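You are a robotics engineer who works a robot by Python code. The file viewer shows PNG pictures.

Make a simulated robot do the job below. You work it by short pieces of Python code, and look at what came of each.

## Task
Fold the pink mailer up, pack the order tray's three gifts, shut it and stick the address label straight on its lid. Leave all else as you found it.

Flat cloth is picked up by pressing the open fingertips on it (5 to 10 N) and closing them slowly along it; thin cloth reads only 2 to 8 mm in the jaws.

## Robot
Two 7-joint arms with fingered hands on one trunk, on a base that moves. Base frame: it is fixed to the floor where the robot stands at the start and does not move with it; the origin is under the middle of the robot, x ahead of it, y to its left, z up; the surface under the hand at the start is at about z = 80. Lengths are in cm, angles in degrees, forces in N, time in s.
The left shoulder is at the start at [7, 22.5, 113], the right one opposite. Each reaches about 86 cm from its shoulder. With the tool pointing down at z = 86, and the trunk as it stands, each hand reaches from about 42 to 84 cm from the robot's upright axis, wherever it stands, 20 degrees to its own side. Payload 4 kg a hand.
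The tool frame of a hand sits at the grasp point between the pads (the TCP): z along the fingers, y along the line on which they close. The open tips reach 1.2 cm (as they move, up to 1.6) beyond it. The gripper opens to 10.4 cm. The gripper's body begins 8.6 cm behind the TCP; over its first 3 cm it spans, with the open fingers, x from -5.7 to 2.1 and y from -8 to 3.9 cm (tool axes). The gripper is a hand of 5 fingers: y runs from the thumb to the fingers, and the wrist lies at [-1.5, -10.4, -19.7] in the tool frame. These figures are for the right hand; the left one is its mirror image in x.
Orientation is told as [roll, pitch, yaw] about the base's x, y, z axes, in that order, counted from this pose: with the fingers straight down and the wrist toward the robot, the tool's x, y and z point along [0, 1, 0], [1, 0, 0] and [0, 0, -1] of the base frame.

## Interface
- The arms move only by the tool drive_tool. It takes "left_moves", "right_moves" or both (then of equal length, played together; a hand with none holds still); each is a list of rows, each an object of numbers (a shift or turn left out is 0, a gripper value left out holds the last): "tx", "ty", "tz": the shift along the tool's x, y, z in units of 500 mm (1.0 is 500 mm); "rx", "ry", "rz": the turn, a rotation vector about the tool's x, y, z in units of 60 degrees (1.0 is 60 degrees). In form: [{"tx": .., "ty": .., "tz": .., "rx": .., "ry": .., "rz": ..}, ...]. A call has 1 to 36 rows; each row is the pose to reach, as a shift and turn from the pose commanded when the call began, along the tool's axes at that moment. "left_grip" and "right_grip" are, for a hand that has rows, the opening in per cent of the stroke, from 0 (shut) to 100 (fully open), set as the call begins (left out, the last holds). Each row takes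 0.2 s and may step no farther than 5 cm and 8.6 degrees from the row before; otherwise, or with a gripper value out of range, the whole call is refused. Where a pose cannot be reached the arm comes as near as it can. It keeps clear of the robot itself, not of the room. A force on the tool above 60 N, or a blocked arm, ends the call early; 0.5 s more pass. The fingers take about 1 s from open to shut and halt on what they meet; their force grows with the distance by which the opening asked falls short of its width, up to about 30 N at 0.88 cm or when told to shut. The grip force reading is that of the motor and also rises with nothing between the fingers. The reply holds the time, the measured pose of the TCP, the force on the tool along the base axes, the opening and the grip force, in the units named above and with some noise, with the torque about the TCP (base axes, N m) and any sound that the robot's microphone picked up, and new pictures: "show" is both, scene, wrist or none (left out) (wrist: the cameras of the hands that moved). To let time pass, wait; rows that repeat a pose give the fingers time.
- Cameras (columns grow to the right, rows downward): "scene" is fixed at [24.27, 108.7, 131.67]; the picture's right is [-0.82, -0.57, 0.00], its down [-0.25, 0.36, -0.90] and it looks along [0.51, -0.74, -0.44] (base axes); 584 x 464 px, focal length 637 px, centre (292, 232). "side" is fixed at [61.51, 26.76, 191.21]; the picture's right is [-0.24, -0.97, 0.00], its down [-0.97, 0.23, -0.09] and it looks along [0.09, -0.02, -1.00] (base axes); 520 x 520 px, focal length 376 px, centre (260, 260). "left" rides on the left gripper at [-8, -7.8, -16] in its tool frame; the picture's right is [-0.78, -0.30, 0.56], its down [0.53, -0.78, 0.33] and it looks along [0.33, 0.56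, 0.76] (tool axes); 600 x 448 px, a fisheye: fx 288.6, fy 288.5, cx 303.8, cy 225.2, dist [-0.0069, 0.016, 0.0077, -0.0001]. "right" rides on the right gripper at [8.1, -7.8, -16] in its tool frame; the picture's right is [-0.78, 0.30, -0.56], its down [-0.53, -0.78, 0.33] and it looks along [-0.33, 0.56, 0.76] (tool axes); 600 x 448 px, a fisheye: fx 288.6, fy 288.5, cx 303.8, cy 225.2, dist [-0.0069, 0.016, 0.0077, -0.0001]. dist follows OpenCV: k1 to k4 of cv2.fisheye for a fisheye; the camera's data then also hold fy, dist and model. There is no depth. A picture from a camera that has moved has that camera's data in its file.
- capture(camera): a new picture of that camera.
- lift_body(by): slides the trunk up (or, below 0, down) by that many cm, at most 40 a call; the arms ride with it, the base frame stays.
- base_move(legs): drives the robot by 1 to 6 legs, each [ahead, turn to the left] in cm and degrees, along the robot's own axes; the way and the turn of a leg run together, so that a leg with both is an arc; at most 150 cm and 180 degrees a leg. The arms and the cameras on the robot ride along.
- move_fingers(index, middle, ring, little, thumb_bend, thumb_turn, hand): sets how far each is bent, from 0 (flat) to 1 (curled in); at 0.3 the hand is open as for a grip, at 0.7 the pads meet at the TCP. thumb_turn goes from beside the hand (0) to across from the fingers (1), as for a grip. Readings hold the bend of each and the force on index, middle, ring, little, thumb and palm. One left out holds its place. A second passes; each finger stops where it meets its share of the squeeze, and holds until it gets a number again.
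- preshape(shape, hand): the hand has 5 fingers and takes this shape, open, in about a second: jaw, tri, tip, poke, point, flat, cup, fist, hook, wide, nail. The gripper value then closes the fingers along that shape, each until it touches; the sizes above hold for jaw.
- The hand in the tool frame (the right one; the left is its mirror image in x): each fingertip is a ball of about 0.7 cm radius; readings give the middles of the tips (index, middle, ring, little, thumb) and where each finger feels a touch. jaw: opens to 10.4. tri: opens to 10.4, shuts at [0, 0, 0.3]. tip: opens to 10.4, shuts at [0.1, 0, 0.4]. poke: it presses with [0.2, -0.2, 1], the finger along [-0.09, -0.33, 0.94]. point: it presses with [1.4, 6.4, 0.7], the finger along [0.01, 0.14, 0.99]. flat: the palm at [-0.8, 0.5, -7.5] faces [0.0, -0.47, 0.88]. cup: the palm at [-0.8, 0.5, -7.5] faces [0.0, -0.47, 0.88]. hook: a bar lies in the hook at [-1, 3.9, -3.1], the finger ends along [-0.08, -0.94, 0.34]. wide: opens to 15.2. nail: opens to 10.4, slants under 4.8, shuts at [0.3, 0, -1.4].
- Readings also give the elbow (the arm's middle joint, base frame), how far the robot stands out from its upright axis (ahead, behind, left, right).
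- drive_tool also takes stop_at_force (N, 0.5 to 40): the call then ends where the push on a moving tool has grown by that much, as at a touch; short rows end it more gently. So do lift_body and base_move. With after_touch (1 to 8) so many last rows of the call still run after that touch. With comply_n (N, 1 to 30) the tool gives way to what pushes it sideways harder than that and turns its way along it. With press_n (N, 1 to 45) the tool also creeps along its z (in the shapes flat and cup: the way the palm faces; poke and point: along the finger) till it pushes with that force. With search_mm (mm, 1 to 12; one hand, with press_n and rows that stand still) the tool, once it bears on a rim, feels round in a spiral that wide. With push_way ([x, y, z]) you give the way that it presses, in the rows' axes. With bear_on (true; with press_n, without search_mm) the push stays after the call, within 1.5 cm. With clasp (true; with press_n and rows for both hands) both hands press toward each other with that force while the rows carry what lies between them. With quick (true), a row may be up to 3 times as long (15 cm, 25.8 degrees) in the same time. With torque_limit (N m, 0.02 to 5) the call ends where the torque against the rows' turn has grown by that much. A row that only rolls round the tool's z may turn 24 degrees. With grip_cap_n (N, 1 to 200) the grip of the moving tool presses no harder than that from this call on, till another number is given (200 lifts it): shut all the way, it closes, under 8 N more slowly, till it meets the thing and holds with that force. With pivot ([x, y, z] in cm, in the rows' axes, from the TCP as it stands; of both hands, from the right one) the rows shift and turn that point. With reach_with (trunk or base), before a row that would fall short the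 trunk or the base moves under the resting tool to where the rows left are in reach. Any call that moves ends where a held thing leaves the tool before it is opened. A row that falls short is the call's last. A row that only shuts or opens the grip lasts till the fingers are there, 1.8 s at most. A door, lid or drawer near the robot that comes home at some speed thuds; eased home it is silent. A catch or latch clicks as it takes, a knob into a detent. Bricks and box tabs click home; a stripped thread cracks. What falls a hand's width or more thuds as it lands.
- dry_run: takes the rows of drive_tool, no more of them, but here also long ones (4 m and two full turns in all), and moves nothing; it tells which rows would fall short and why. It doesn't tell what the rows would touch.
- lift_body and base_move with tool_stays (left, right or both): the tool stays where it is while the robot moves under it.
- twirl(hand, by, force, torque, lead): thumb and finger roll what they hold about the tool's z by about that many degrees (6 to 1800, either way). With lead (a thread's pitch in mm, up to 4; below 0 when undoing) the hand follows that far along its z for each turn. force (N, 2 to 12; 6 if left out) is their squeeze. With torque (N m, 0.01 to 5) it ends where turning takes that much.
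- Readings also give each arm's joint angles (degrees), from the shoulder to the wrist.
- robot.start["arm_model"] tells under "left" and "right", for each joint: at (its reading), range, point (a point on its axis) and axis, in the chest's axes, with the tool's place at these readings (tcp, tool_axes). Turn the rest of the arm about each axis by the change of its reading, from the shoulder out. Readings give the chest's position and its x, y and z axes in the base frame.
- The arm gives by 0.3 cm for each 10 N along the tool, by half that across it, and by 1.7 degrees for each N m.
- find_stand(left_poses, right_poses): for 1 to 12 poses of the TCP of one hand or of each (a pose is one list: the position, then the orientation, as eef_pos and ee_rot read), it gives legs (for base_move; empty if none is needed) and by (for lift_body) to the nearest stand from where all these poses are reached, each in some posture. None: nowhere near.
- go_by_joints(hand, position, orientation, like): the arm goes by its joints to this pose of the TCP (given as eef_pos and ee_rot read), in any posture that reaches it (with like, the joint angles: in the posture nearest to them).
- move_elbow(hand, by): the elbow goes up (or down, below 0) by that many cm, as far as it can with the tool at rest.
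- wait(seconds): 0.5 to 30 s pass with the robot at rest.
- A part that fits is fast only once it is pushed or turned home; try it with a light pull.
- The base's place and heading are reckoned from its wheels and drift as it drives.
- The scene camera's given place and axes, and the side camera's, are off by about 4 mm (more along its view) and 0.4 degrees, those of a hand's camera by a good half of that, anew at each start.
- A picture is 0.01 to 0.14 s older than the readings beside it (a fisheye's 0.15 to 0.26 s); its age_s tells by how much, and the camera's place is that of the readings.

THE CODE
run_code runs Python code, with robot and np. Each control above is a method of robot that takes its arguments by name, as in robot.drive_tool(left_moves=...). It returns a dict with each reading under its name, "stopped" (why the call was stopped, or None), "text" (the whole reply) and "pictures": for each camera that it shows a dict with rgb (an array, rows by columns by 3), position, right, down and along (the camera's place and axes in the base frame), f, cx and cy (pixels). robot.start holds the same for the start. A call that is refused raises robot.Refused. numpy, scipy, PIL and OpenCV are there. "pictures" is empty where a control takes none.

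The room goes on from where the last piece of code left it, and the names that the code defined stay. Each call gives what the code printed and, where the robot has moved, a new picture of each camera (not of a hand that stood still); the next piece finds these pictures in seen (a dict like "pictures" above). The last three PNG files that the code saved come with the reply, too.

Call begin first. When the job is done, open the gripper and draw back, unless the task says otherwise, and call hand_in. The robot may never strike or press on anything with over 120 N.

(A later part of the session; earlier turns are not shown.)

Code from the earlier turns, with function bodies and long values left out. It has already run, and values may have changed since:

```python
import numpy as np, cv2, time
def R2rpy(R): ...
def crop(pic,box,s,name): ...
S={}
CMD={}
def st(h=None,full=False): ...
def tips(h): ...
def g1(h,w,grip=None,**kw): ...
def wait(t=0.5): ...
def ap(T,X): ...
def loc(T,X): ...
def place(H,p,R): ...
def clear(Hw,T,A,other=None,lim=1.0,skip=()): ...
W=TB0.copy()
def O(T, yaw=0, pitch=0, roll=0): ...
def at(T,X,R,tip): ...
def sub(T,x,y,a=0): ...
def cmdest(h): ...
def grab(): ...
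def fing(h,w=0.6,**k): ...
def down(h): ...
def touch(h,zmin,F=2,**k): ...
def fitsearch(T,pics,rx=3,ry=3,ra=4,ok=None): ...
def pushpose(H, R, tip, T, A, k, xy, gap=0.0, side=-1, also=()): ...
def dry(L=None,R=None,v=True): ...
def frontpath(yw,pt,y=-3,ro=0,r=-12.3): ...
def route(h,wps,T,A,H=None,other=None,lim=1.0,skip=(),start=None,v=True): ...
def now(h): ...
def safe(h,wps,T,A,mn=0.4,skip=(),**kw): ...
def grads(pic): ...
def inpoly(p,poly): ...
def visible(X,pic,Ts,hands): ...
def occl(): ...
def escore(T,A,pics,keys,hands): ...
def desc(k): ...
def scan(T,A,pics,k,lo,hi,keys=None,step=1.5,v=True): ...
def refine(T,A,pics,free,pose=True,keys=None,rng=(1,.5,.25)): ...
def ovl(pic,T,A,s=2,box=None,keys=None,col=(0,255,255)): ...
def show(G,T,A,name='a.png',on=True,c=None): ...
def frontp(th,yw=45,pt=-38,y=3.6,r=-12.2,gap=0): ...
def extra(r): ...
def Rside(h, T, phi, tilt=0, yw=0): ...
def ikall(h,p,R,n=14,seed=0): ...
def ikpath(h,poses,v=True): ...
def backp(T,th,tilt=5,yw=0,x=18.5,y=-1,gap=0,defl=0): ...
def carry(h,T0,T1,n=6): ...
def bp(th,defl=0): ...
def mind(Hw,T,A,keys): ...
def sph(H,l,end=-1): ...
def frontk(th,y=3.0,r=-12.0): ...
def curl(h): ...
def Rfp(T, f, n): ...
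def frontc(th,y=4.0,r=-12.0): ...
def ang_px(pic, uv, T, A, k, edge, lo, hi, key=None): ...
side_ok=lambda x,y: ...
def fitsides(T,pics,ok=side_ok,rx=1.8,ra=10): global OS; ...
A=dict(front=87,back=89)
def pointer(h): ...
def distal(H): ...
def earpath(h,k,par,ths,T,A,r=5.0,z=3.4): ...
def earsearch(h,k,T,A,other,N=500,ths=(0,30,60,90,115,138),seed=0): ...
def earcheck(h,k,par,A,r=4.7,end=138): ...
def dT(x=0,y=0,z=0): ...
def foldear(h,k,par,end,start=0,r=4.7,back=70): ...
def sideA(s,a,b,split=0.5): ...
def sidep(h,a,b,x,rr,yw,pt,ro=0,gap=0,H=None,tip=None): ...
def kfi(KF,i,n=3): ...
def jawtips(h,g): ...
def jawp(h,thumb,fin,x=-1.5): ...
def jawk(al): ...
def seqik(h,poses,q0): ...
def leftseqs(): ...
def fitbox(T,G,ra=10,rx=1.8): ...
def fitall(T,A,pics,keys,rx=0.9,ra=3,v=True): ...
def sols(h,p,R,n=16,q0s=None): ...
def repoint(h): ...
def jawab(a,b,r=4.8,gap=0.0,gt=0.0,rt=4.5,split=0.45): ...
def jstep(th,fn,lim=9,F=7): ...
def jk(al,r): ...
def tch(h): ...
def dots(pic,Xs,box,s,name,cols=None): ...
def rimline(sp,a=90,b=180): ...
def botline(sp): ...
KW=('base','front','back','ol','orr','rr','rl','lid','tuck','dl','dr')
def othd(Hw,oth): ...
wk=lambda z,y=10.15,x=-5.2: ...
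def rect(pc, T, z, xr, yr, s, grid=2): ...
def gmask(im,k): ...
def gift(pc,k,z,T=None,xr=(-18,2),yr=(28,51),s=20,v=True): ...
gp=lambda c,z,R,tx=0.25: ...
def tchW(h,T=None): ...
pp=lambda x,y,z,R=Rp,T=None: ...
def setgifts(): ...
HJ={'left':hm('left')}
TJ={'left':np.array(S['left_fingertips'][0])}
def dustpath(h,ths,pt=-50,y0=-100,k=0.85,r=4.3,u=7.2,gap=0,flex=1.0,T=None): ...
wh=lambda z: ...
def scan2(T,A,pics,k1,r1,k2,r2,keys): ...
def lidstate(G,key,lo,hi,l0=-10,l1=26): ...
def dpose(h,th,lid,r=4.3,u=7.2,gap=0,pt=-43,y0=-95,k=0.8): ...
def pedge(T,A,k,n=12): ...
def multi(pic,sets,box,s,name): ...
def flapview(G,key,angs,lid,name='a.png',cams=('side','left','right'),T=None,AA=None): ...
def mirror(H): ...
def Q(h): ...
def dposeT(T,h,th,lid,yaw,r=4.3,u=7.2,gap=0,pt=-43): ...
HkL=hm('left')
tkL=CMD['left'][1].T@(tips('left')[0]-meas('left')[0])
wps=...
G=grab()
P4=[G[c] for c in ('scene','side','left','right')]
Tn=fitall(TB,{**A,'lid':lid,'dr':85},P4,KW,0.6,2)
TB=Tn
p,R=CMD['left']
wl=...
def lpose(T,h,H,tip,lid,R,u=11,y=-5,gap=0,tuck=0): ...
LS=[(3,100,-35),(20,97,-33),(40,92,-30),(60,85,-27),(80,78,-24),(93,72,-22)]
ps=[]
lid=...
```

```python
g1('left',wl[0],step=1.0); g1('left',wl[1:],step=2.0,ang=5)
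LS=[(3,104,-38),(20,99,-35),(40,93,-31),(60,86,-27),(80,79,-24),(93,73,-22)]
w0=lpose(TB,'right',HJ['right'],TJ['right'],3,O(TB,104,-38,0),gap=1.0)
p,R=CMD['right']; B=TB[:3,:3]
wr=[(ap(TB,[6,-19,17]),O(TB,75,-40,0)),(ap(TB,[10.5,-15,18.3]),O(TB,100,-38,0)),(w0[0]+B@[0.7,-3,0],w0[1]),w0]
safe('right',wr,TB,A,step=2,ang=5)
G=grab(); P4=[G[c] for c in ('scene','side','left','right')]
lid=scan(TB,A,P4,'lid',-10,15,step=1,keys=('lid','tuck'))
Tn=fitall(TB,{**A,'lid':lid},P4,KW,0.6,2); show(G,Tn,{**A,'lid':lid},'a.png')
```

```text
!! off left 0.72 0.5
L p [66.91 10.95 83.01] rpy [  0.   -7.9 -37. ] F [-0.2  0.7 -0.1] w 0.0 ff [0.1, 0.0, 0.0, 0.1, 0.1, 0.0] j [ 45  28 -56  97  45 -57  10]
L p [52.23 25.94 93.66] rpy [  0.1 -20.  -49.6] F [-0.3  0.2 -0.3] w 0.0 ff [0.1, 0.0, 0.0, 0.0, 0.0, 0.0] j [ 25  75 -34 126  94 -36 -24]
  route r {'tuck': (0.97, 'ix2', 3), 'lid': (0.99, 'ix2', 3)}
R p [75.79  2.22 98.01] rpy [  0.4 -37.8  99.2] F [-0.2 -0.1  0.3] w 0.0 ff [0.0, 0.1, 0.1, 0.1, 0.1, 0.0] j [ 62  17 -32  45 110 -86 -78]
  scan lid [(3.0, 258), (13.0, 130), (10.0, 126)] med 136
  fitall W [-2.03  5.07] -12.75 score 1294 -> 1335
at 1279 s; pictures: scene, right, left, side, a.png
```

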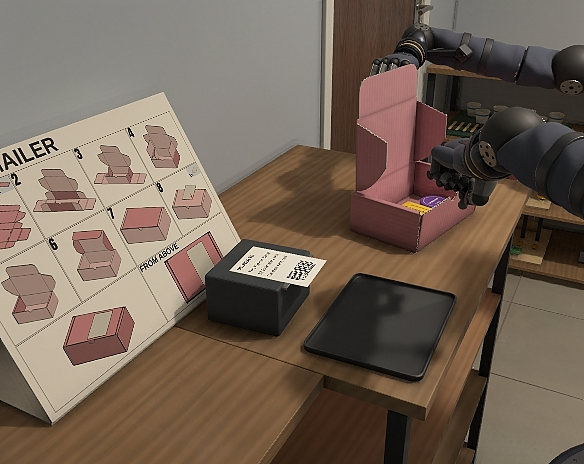

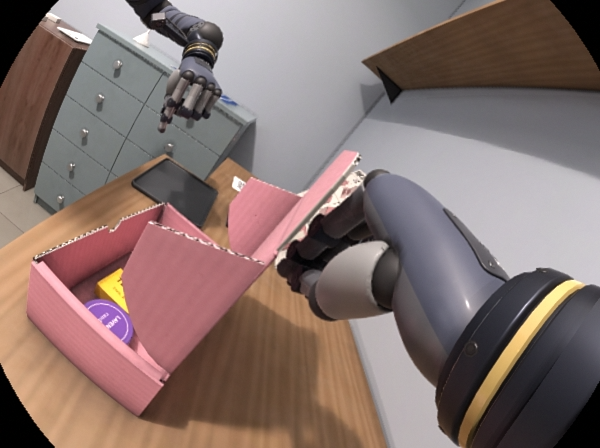

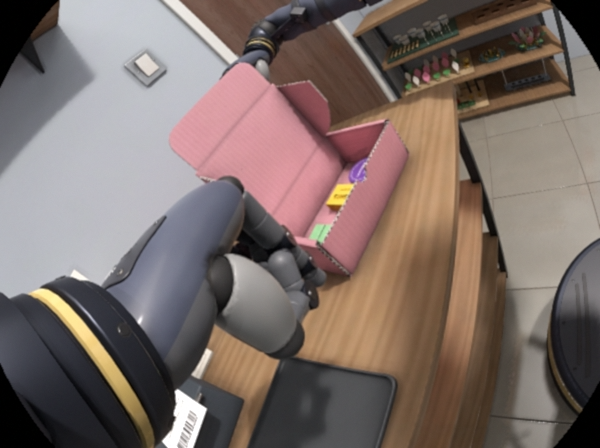

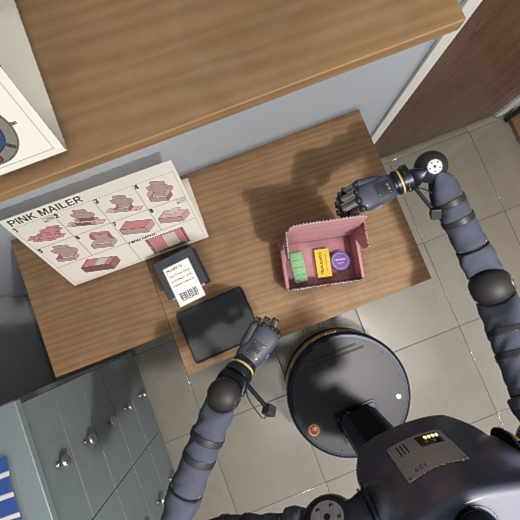

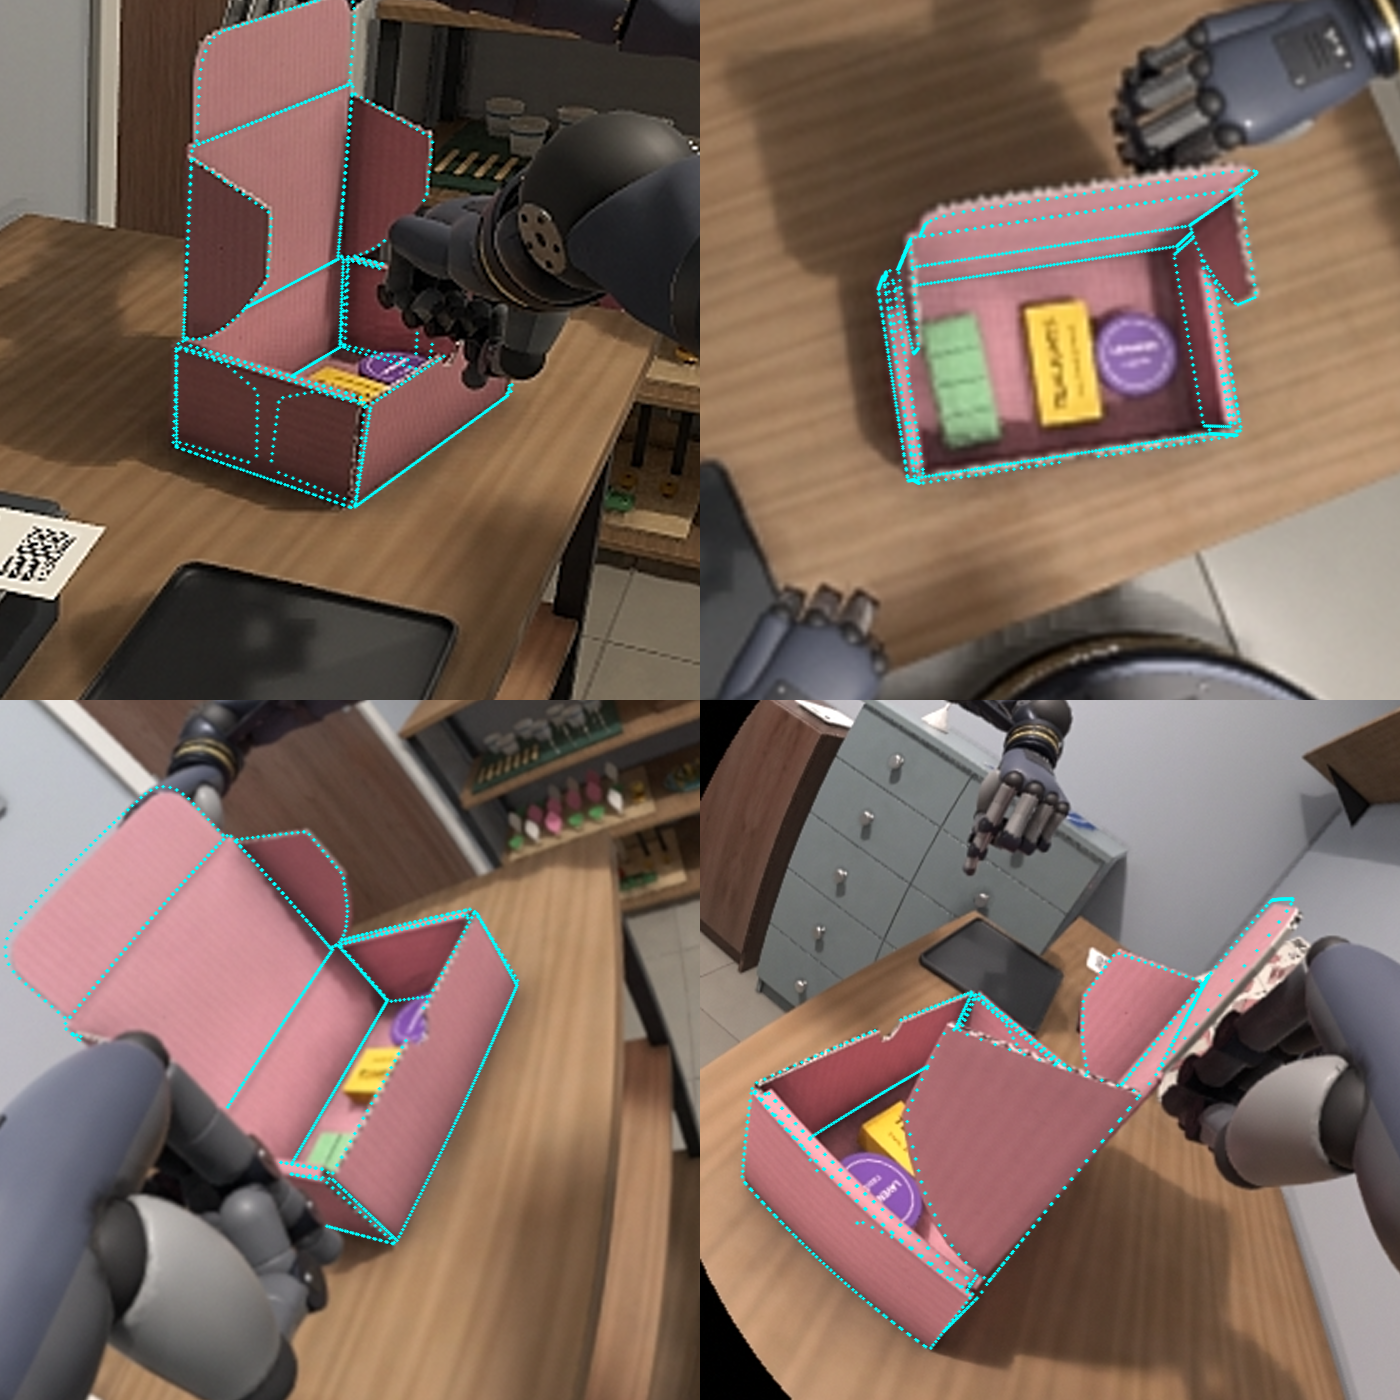

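```python
TB=Tn; setgifts()
def lp(lid,gap=0,u=11,y=-5):
    yaw=np.interp(lid,[l[0] for l in LS],[l[1] for l in LS]); pt=np.interp(lid,[l[0] for l in LS],[l[2] for l in LS])
    return lpose(TB,'right',HJ['right'],TJ['right'],lid,O(TB,yaw,pt,0),gap=gap,u=u,y=y)
wps=[lp(a) for a in (3,11,19,27,35)]
if dry(R=wps): g1('right',wps,step=0.6,ang=3,hold=2,stop_at_force=6)
G=grab(); P4=[G[c] for c in ('scene','side','left','right')]
KB=('base','front','back','ol','orr','rr','rl')
Tn=fitall(TB,{**A,'lid':35},P4,KB,1.2,5)
lid=scan(Tn,A,P4,'lid',15,50,step=1,keys=('lid','tuck')); show(G,Tn,{**A,'lid':lid},'a.png')
```

```text
dry: every row is in reach
R p [68.52  2.41 96.97] rpy [  0.1 -32.   89.6] F [ 0.9  0.6 -0.8] w 0.0 ff [0.0, 0.1, 0.1, 0.0, 0.0, 0.0] j [ 47  28 -33  85 101 -69 -54]
  fitall W [-3.32  5.46] -18.38 score 269 -> 416
  scan lid [(17.0, 147), (19.0, 142), (28.0, 88)] med 75
at 1283 s; pictures: scene, right, side, a.png
```

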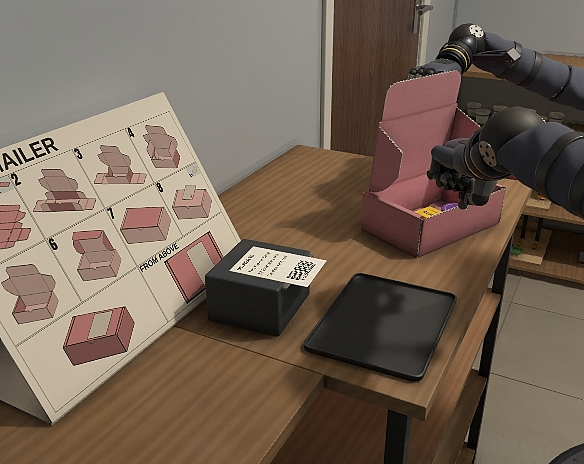

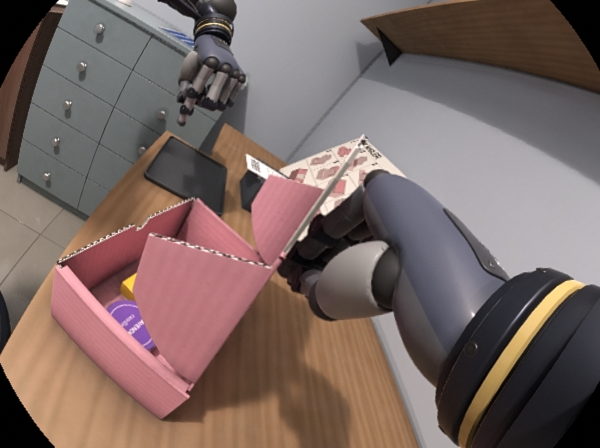

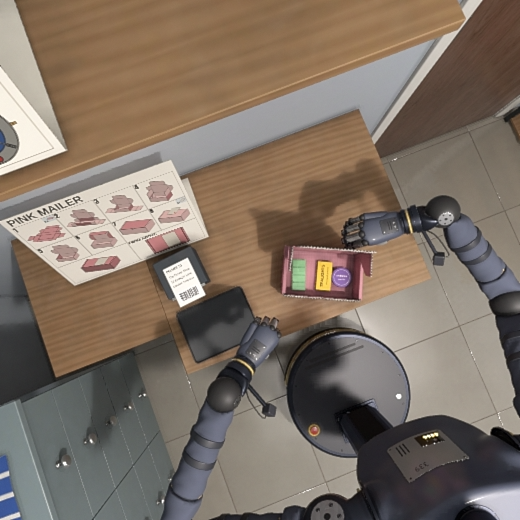

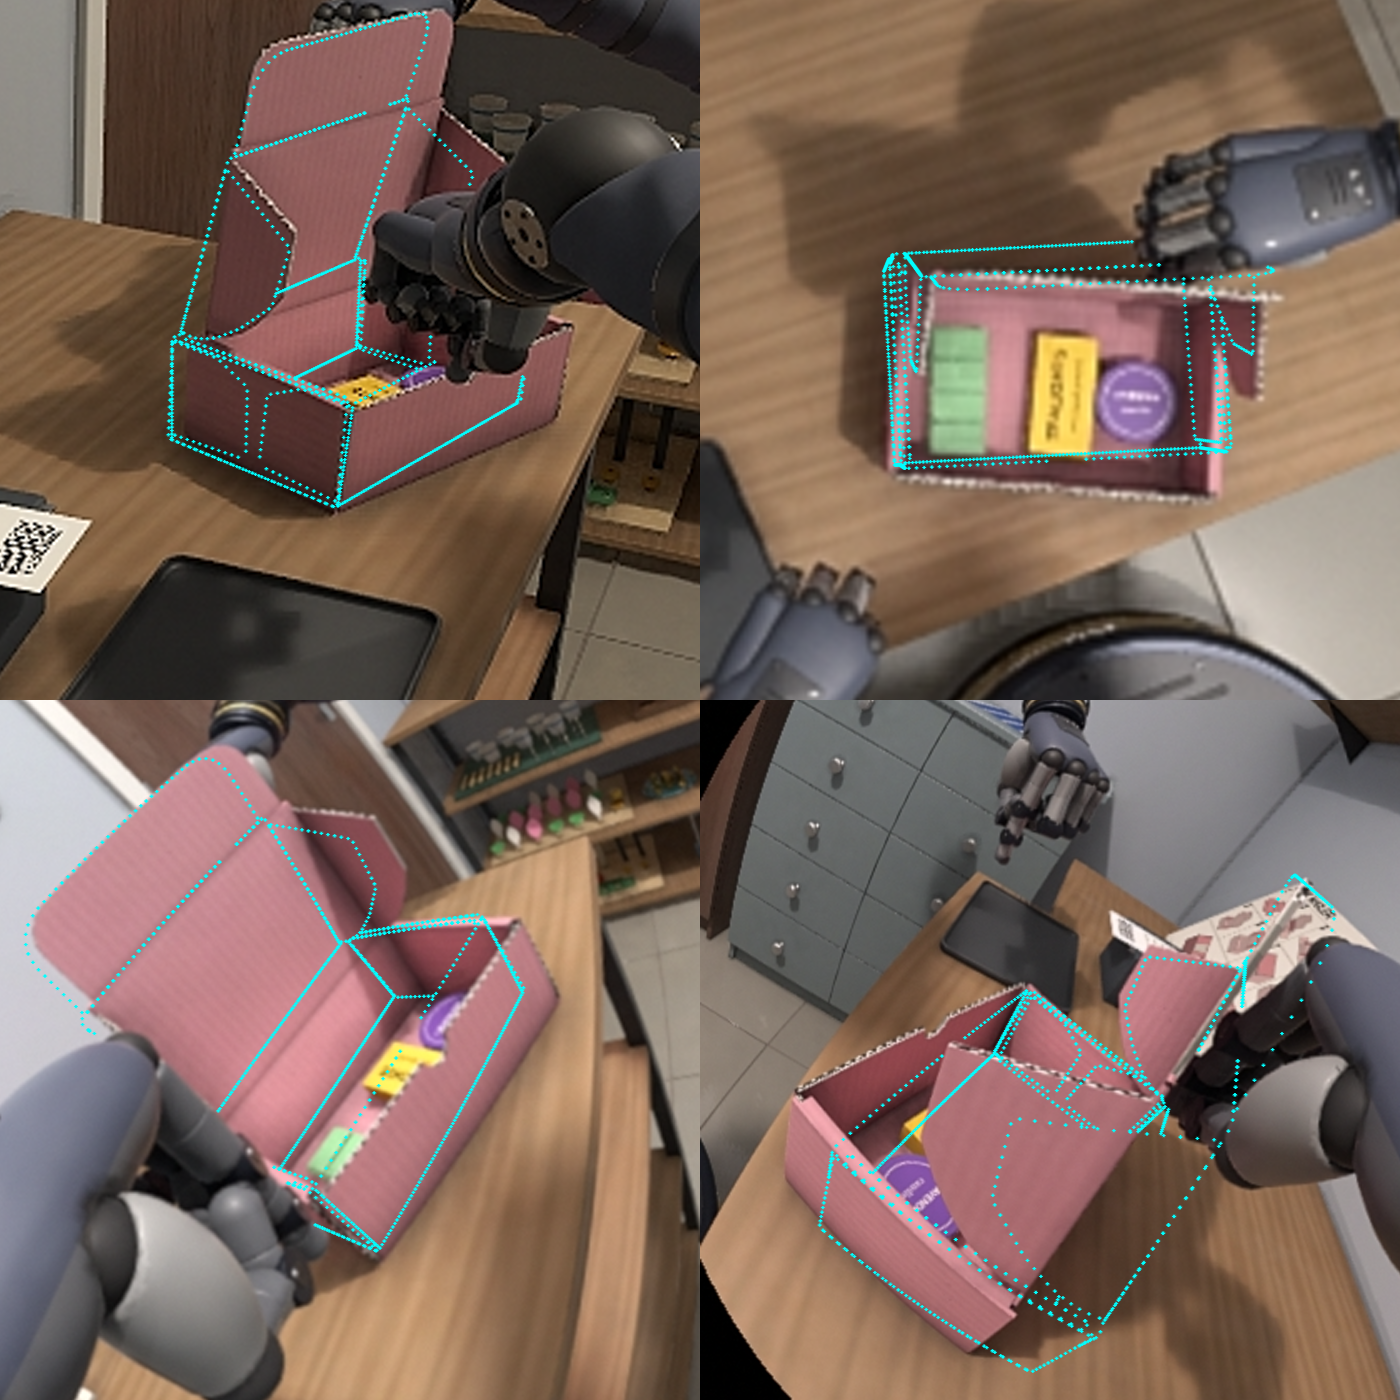

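```python
Tn=fitall(sub(W,-5.5,5.3,-23),{**A,'lid':12},P4,KB,1.2,4)
Tn=fitall(Tn,{**A,'lid':12},P4,KB,0.8,2)
lid=scan(Tn,A,P4,'lid',0,30,step=1,keys=('lid','tuck')); show(G,Tn,{**A,'lid':lid},'a.png')
crop(G['right'],(110,310,250,430),8,'b.png')
print(loc(W,np.array([ap(Tn,[x,y,0]) for x in(-6.7,6.7) for y in (-10.8,10.8)])).round(1))
```

```text
fitall W [-5.42  5.95] -25.7 score 628 -> 914
  fitall W [-5.47  5.98] -25.7 score 914 -> 915
  scan lid [(12.0, 357), (28.0, 110)] med 126
[[-16.2  -0.8   0. ]
 [ -6.8  18.6   0. ]
 [ -4.1  -6.7   0. ]
 [  5.2  12.8   0. ]]
at 1283 s; pictures: a.png, b.png
```

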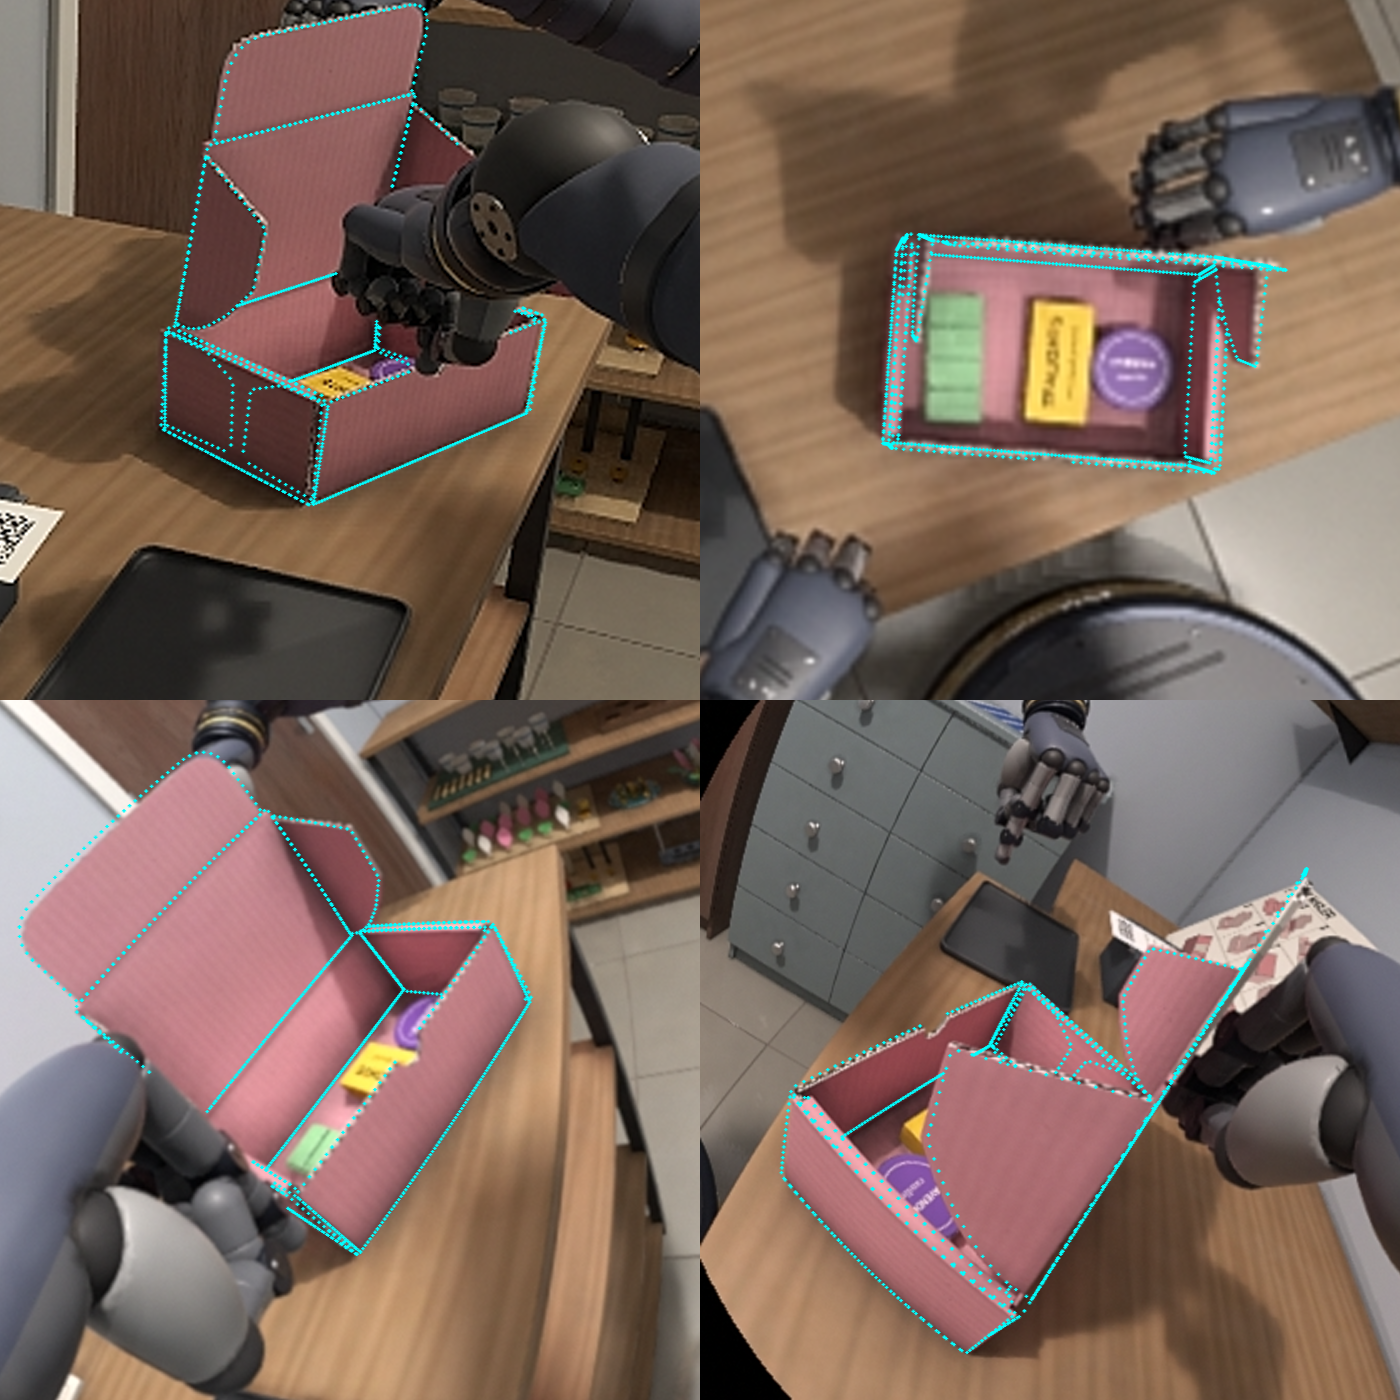

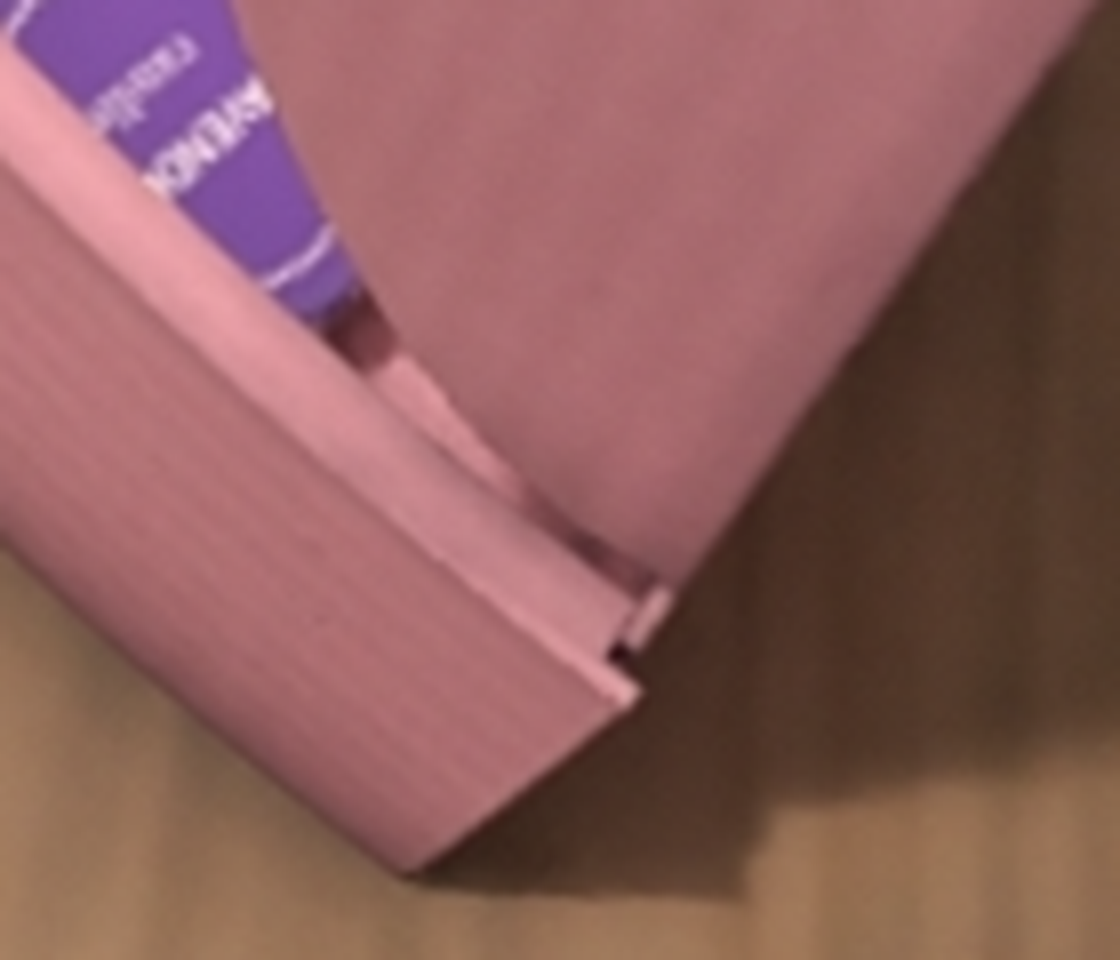

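```python
TB=Tn; setgifts(); A['lid']=12
print('R tips',loc(TB,tips('right')).round(1)[[0,1,4]], 'L tip',loc(TB,tips('left'))[0].round(1))
for yaw,pt in [(0,-45),(-15,-45),(-15,-60),(0,-60),(15,-50)]:
    R=O(TB,yaw,pt,0); w=at(TB,(-7.75,-4,5.0),R,tkL)
    print(yaw,pt,clear(place(HkL,*w),TB,{**A,'lid':62},other=now('right'),lim=3)[:5],seqik('left',[w],Q('left'))[2:])
```

```text
R tips [[ 6.6 -3.9 16.9]
 [ 8.1 -3.5 16.9]
 [ 7.4 -4.1 17. ]] L tip [-15.4  12.9  13.5]
0 -45 [(0.02, 'front', 'ix3'), (1.35, 'front', 'mi2'), (2.1, 'front', 'ri2')] (array([ 42,  16, 128,  18, 144,  89, 139]), array([[-63.,  23.,   6.]]), array([[-24.,  -7., -19., 126.,  20., -26., -33.]]))
-15 -45 [(0.02, 'front', 'ix3'), (1.1, 'front', 'mi2'), (1.56, 'front', 'ri2'), (2.21, 'front', 'li2')] (array([ 54,  39, 124,  20, 129,  89, 147]), array([[-56.,  36.,   5.]]), array([[-12.,  16., -23., 124.,  35., -26., -25.]]))
-15 -60 [(0.02, 'front', 'ix3'), (1.6, 'front', 'mi2'), (2.0, 'front', 'ri2'), (2.58, 'front', 'li2')] (array([ 64,  58, 102,  29,  93, 101, 123]), array([[-50.,  45.,   9.]]), array([[ -2.,  35., -45., 115.,  71.,  14., -49.]]))
0 -60 [(0.02, 'front', 'ix3'), (1.93, 'front', 'mi2'), (2.67, 'front', 'ri2')] (array([ 47,  35, 117,  27,  97, 108, 105]), array([[-60.,  34.,   6.]]), array([[-19.,  12., -30., 117.,  67.,   7., -67.]]))
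15 -50 [(0.02, 'front', 'ix3'), (1.76, 'front', 'mi2'), (2.81, 'front', 'ri1')] (array([ 33,   3, 127,  23, 153, 108, 134]), array([[-66.,  16.,  10.]]), array([[-33., -20., -20., 121.,  11.,  -7., -38.]]))
at 1283 s; pictures: none, as the robot has not moved
```

```python
Rs=O(TB,-15,-45,0)
wl=[at(TB,(-13,3,9),O(TB,-20,-35,0),tkL),at(TB,(-11,-3.5,6),Rs,tkL),at(TB,(-8.6,-3.5,5.0),Rs,tkL)]
safe('left',wl,TB,A,step=2,ang=5)
g1('left',at(TB,(-4.6,-3.5,5.0),Rs,tkL),step=0.4,stop_at_force=5,hold=1)
st('right')
G=grab(); P4=[G[c] for c in ('scene','side','left','right')]
Tn=fitall(sub(TB,2.8,0,0),{**A,'lid':28},P4,KB,1.2,5); Tn=fitall(Tn,{**A,'lid':28},P4,KB,0.8,3)
lid=scan(Tn,A,P4,'lid',10,45,step=1,keys=('lid','tuck')); show(G,Tn,{**A,'lid':lid},'a.png')
```

```text
route l {'front': (0.87, 'ix3', 2)}
L p [53.43  8.26 85.1 ] rpy [ -0.4 -44.8 -33.1] F [0.4 0.  0.1] w 0.0 ff [0.0, 0.0, 0.1, 0.0, 0.0, 0.0] j [ -7  29 -34 125  12 -20   8]
L p [57.27  6.99 85.23] rpy [ -0.1 -45.  -32.9] F [-2.9  1.  -1. ] w 0.0 ff [2.8, 0.0, 0.1, 0.1, 0.1, 0.0] j [  0  26 -36 119  14 -21   8]
R p [68.31  2.4  96.98] rpy [  0.1 -32.   89.6] F [ 2.4 -1.8  1.3] w 0.0 ff [0.0, 0.0, 0.0, 0.0, 0.0, 0.0] j [ 47  29 -33  85 101 -69 -54]
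  fitall W [-2.67  4.73] -26.08 score 594 -> 645
  fitall W [-2.67  4.73] -26.08 score 645 -> 645
  scan lid [(26.0, 199), (35.0, 146), (15.0, 129)] med 126
at 1288 s; pictures: scene, left, side, a.png
```

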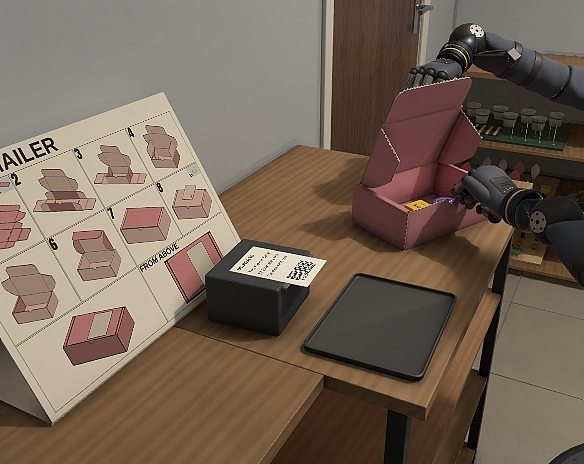

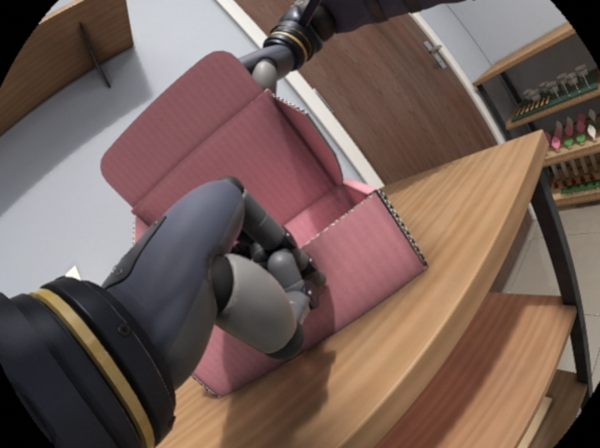

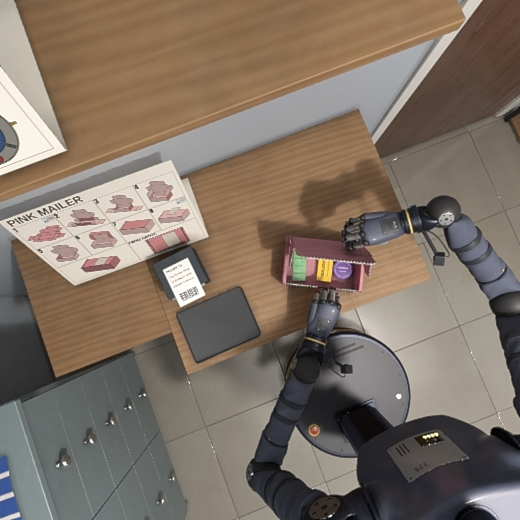

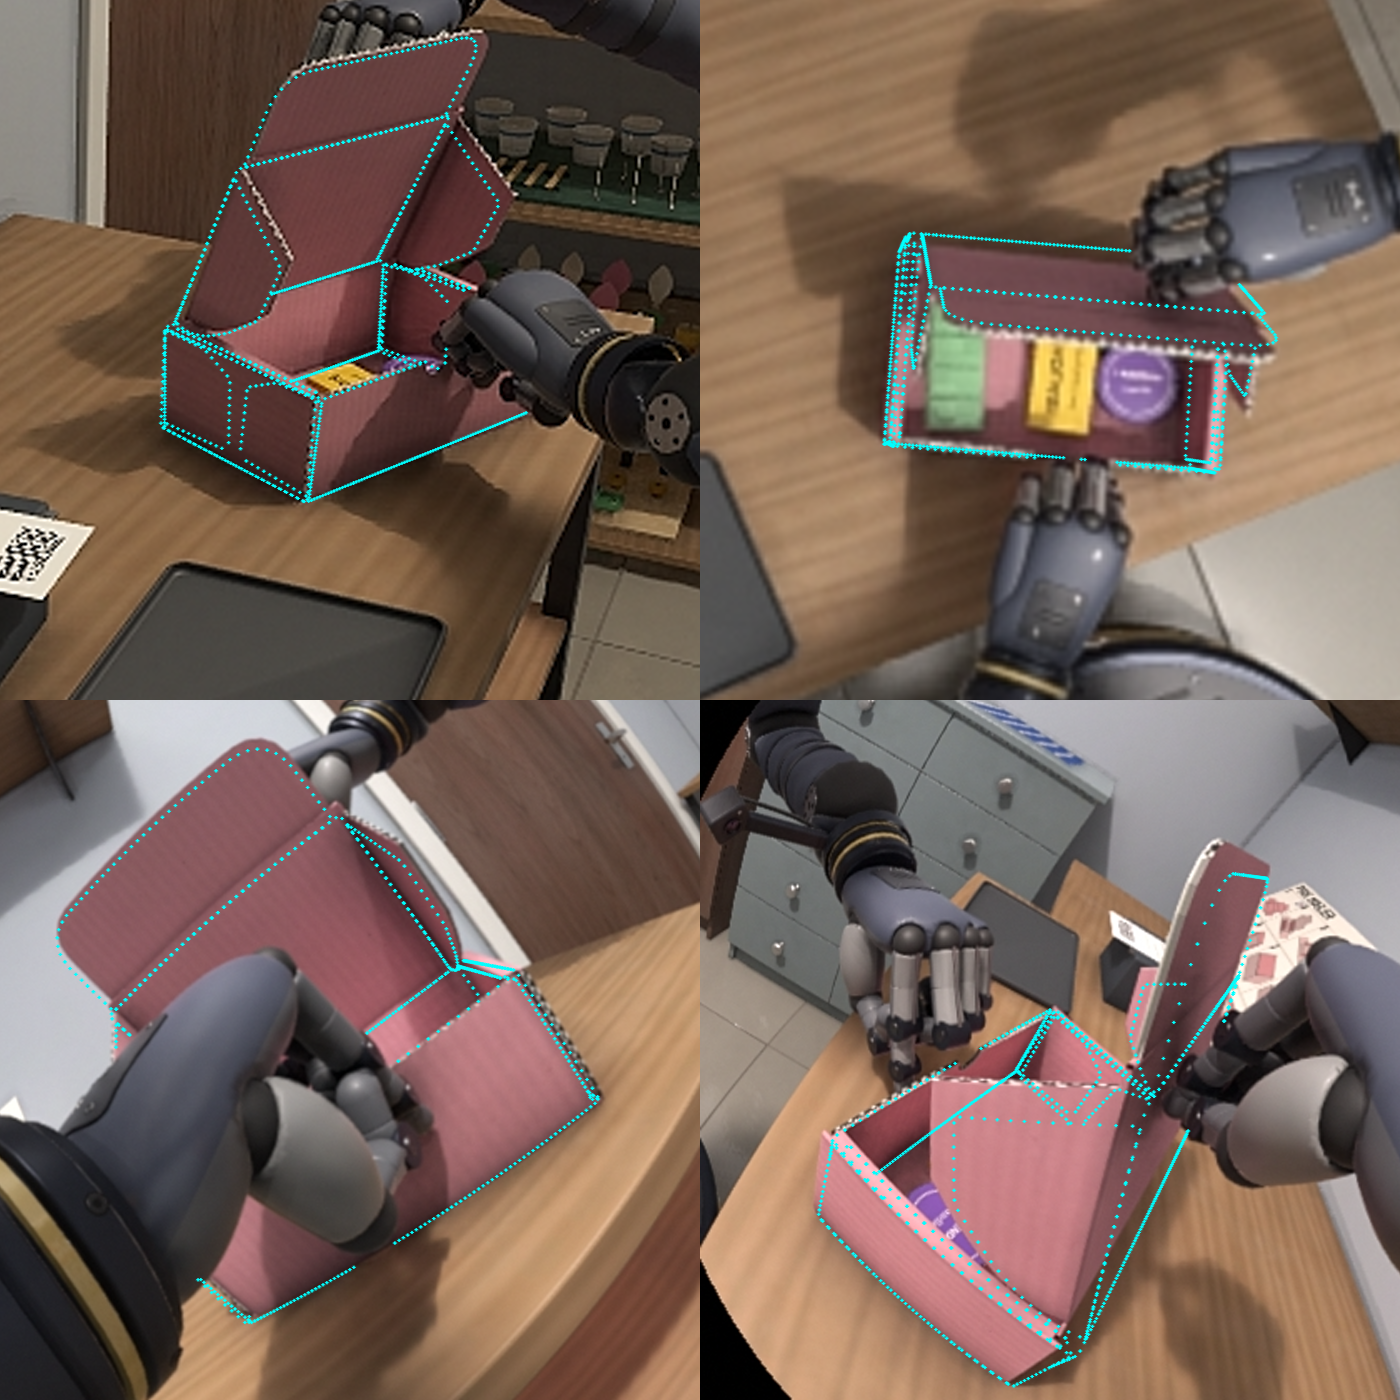

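```python
crop(G['right'],(90,250,270,440),6,'a.png')
crop(G['scene'],(345,100,495,255),7,'b.png')
r=wait(1.0); st(); print(S['right_mean force'],S['left_mean force'])
```

```text
L p [57.26  7.13 85.34] rpy [ -0.1 -45.2 -33.1] F [-1.  0.  0.] w 0.0 ff [0.3, 0.0, 0.1, 0.1, 0.0, 0.1] j [  0  26 -36 119  14 -21   8]
R p [68.3   2.4  96.96] rpy [  0.1 -32.   89.6] F [-0.4 -0.6  1.2] w 0.0 ff [0.0, 0.1, 0.0, 0.0, 0.1, 0.1] j [ 47  29 -33  85 101 -69 -54]
[1.03, -0.76, 0.84] [-0.42, 0.27, 0.0]
at 1291 s; pictures: scene, side, a.png, b.png
```

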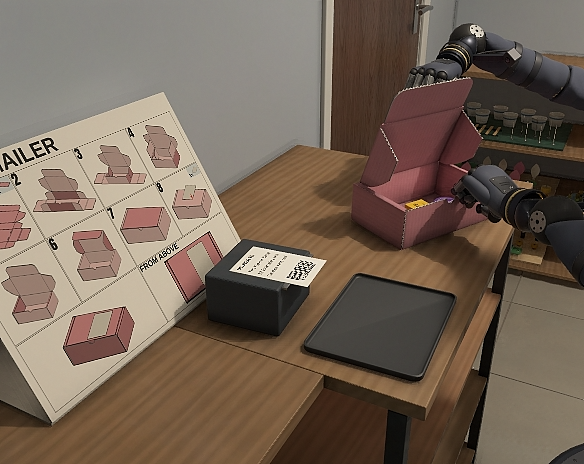

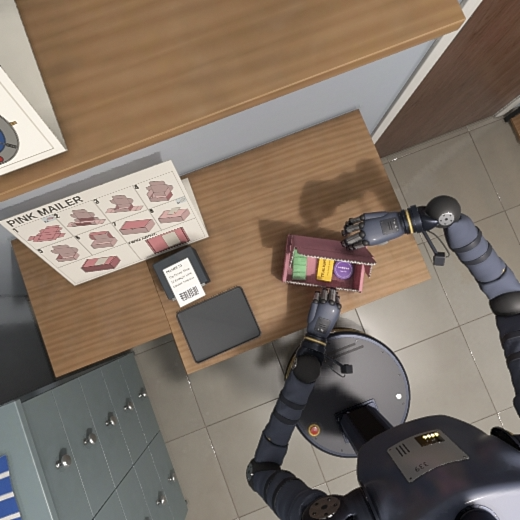

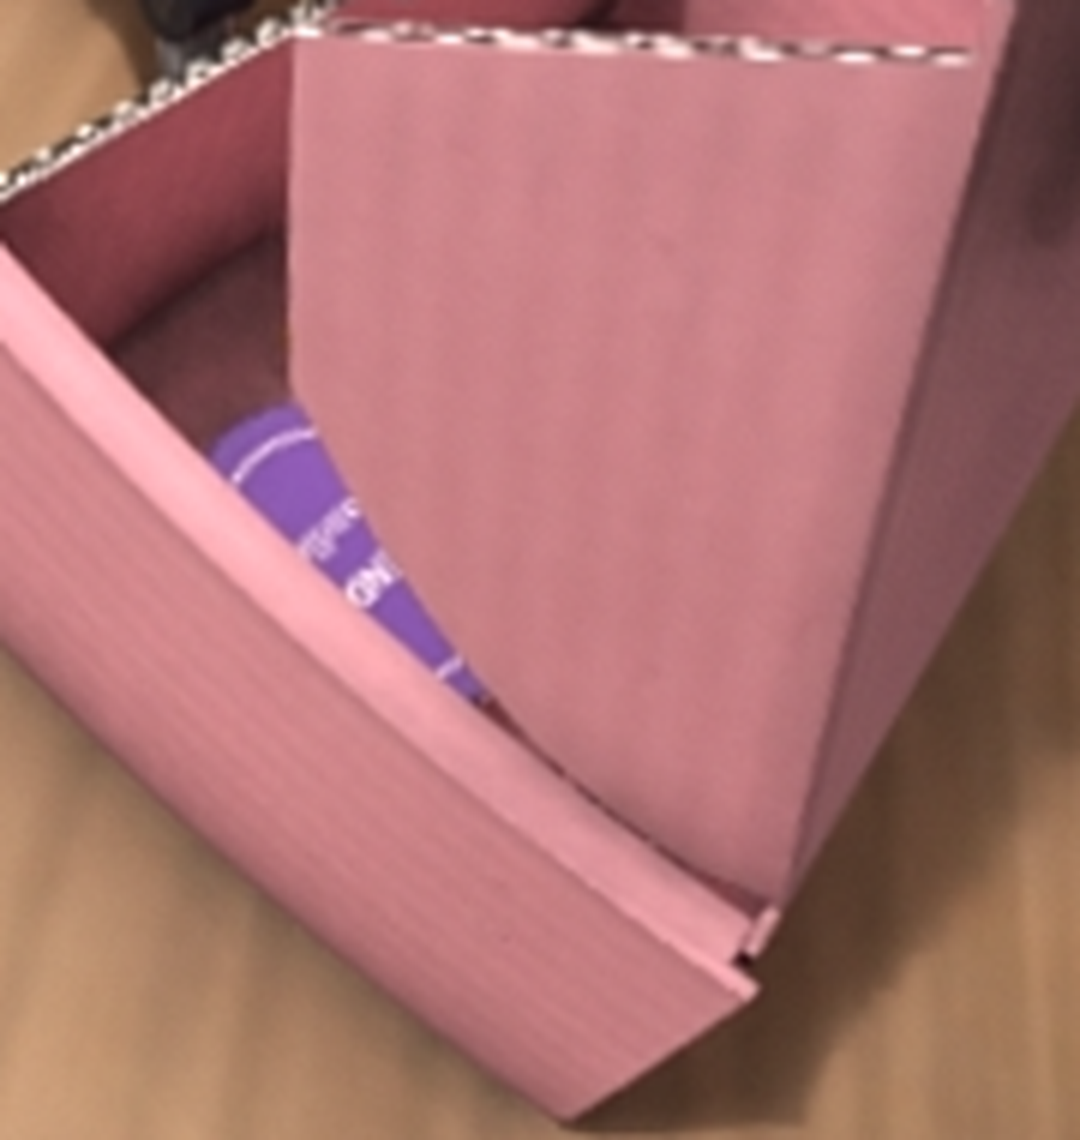

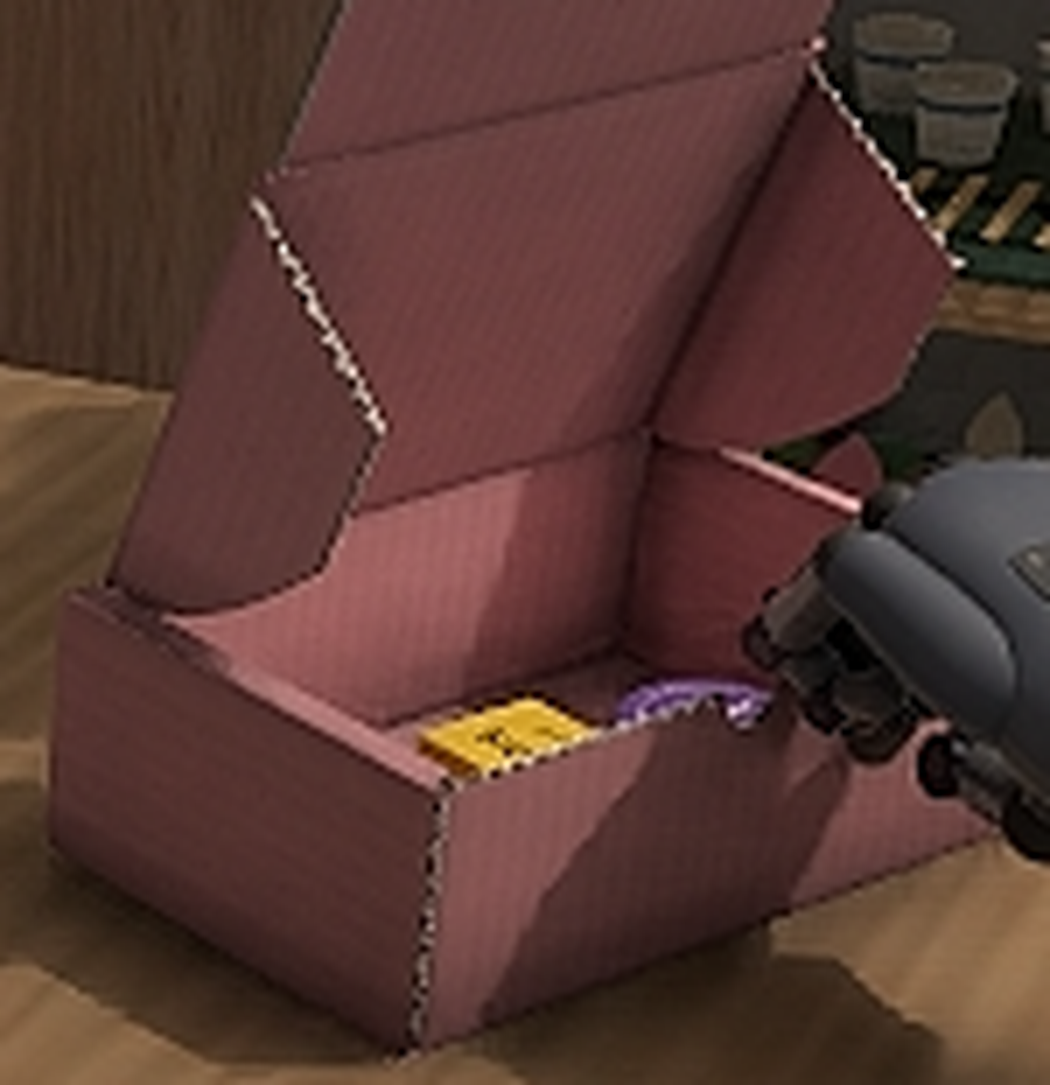

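```python
TB=Tn; setgifts()
print(loc(TB,tips('right')).round(1)[[0,1,4]], R2rpy(TB[:3,:3].T@CMD['right'][1]))
LS=[(26,107,-32),(40,100,-30),(60,92,-27),(80,84,-24),(93,80,-22)]
wps=[lp(a,u=u,y=-4.2) for a,u in ((32,10.1),(40,10.0),(48,10.0),(56,10.0))]
print([loc(TB,w[0]).round(1) for w in wps], loc(TB,CMD['right'][0]).round(1))
print(clear(now('left'),TB,{**A,'lid':60},lim=4,other=place(HJ['right'],*wps[-1])))
if dry(R=wps): g1('right',wps,step=0.5,ang=3,hold=2,stop_at_force=6)
st('left')
G=grab(); P4=[G[c] for c in ('scene','side','left','right')]
Tn=fitall(TB,{**A,'lid':56},P4,KB,1.0,4)
lid=scan(Tn,A,P4,'lid',35,70,step=1,keys=('lid','tuck')); show(G,Tn,{**A,'lid':lid},'a.png')
```

```text
[[ 3.5 -4.4 16.7]
 [ 4.3 -3.3 16.9]
 [ 4.2 -4.1 17.2]] [  0.05 -32.   107.88]
[array([ 3.5, -4.6, 16.5]), array([ 2.3, -4.7, 15.7]), array([ 1.2, -4.7, 14.9]), array([ 0.2, -4.8, 13.9])] [ 4.2 -4.3 17. ]
[(0.1, 'front', 'ix3'), (1.22, 'front', 'mi2'), (1.74, 'front', 'ri2'), (2.29, 'front', 'li2'), (3.26, 'front', 'th3'), (3.82, 'tea', 'ix3'), (3.99, 'tuck', 'mi1')]
  dry: every row is in reach
   >> stopped in row 5 (right hand): the force on the tool changed by as much as was asked
R p [67.56  2.36 96.46] rpy [ -0.1 -30.7  83.4] F [ 1.6 -0.8  1.5] w 0.0 ff [0.0, 0.0, 0.0, 0.0, 0.1, 0.0] j [ 43  31 -33  93  95 -62 -46]
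L p [57.22  7.11 85.31] rpy [ -0.1 -45.  -33. ] F [-0.8  0.3 -0.6] w 0.0 ff [1.5, 0.0, 0.0, 0.0, 0.1, 0.1] j [  0  26 -36 120  14 -21   8]
  fitall W [-2.94  4.69] -29.08 score 446 -> 531
  scan lid [(43.0, 164), (70.0, 159), (65.0, 145)] med 129
at 1292 s; pictures: scene, right, side, a.png
```

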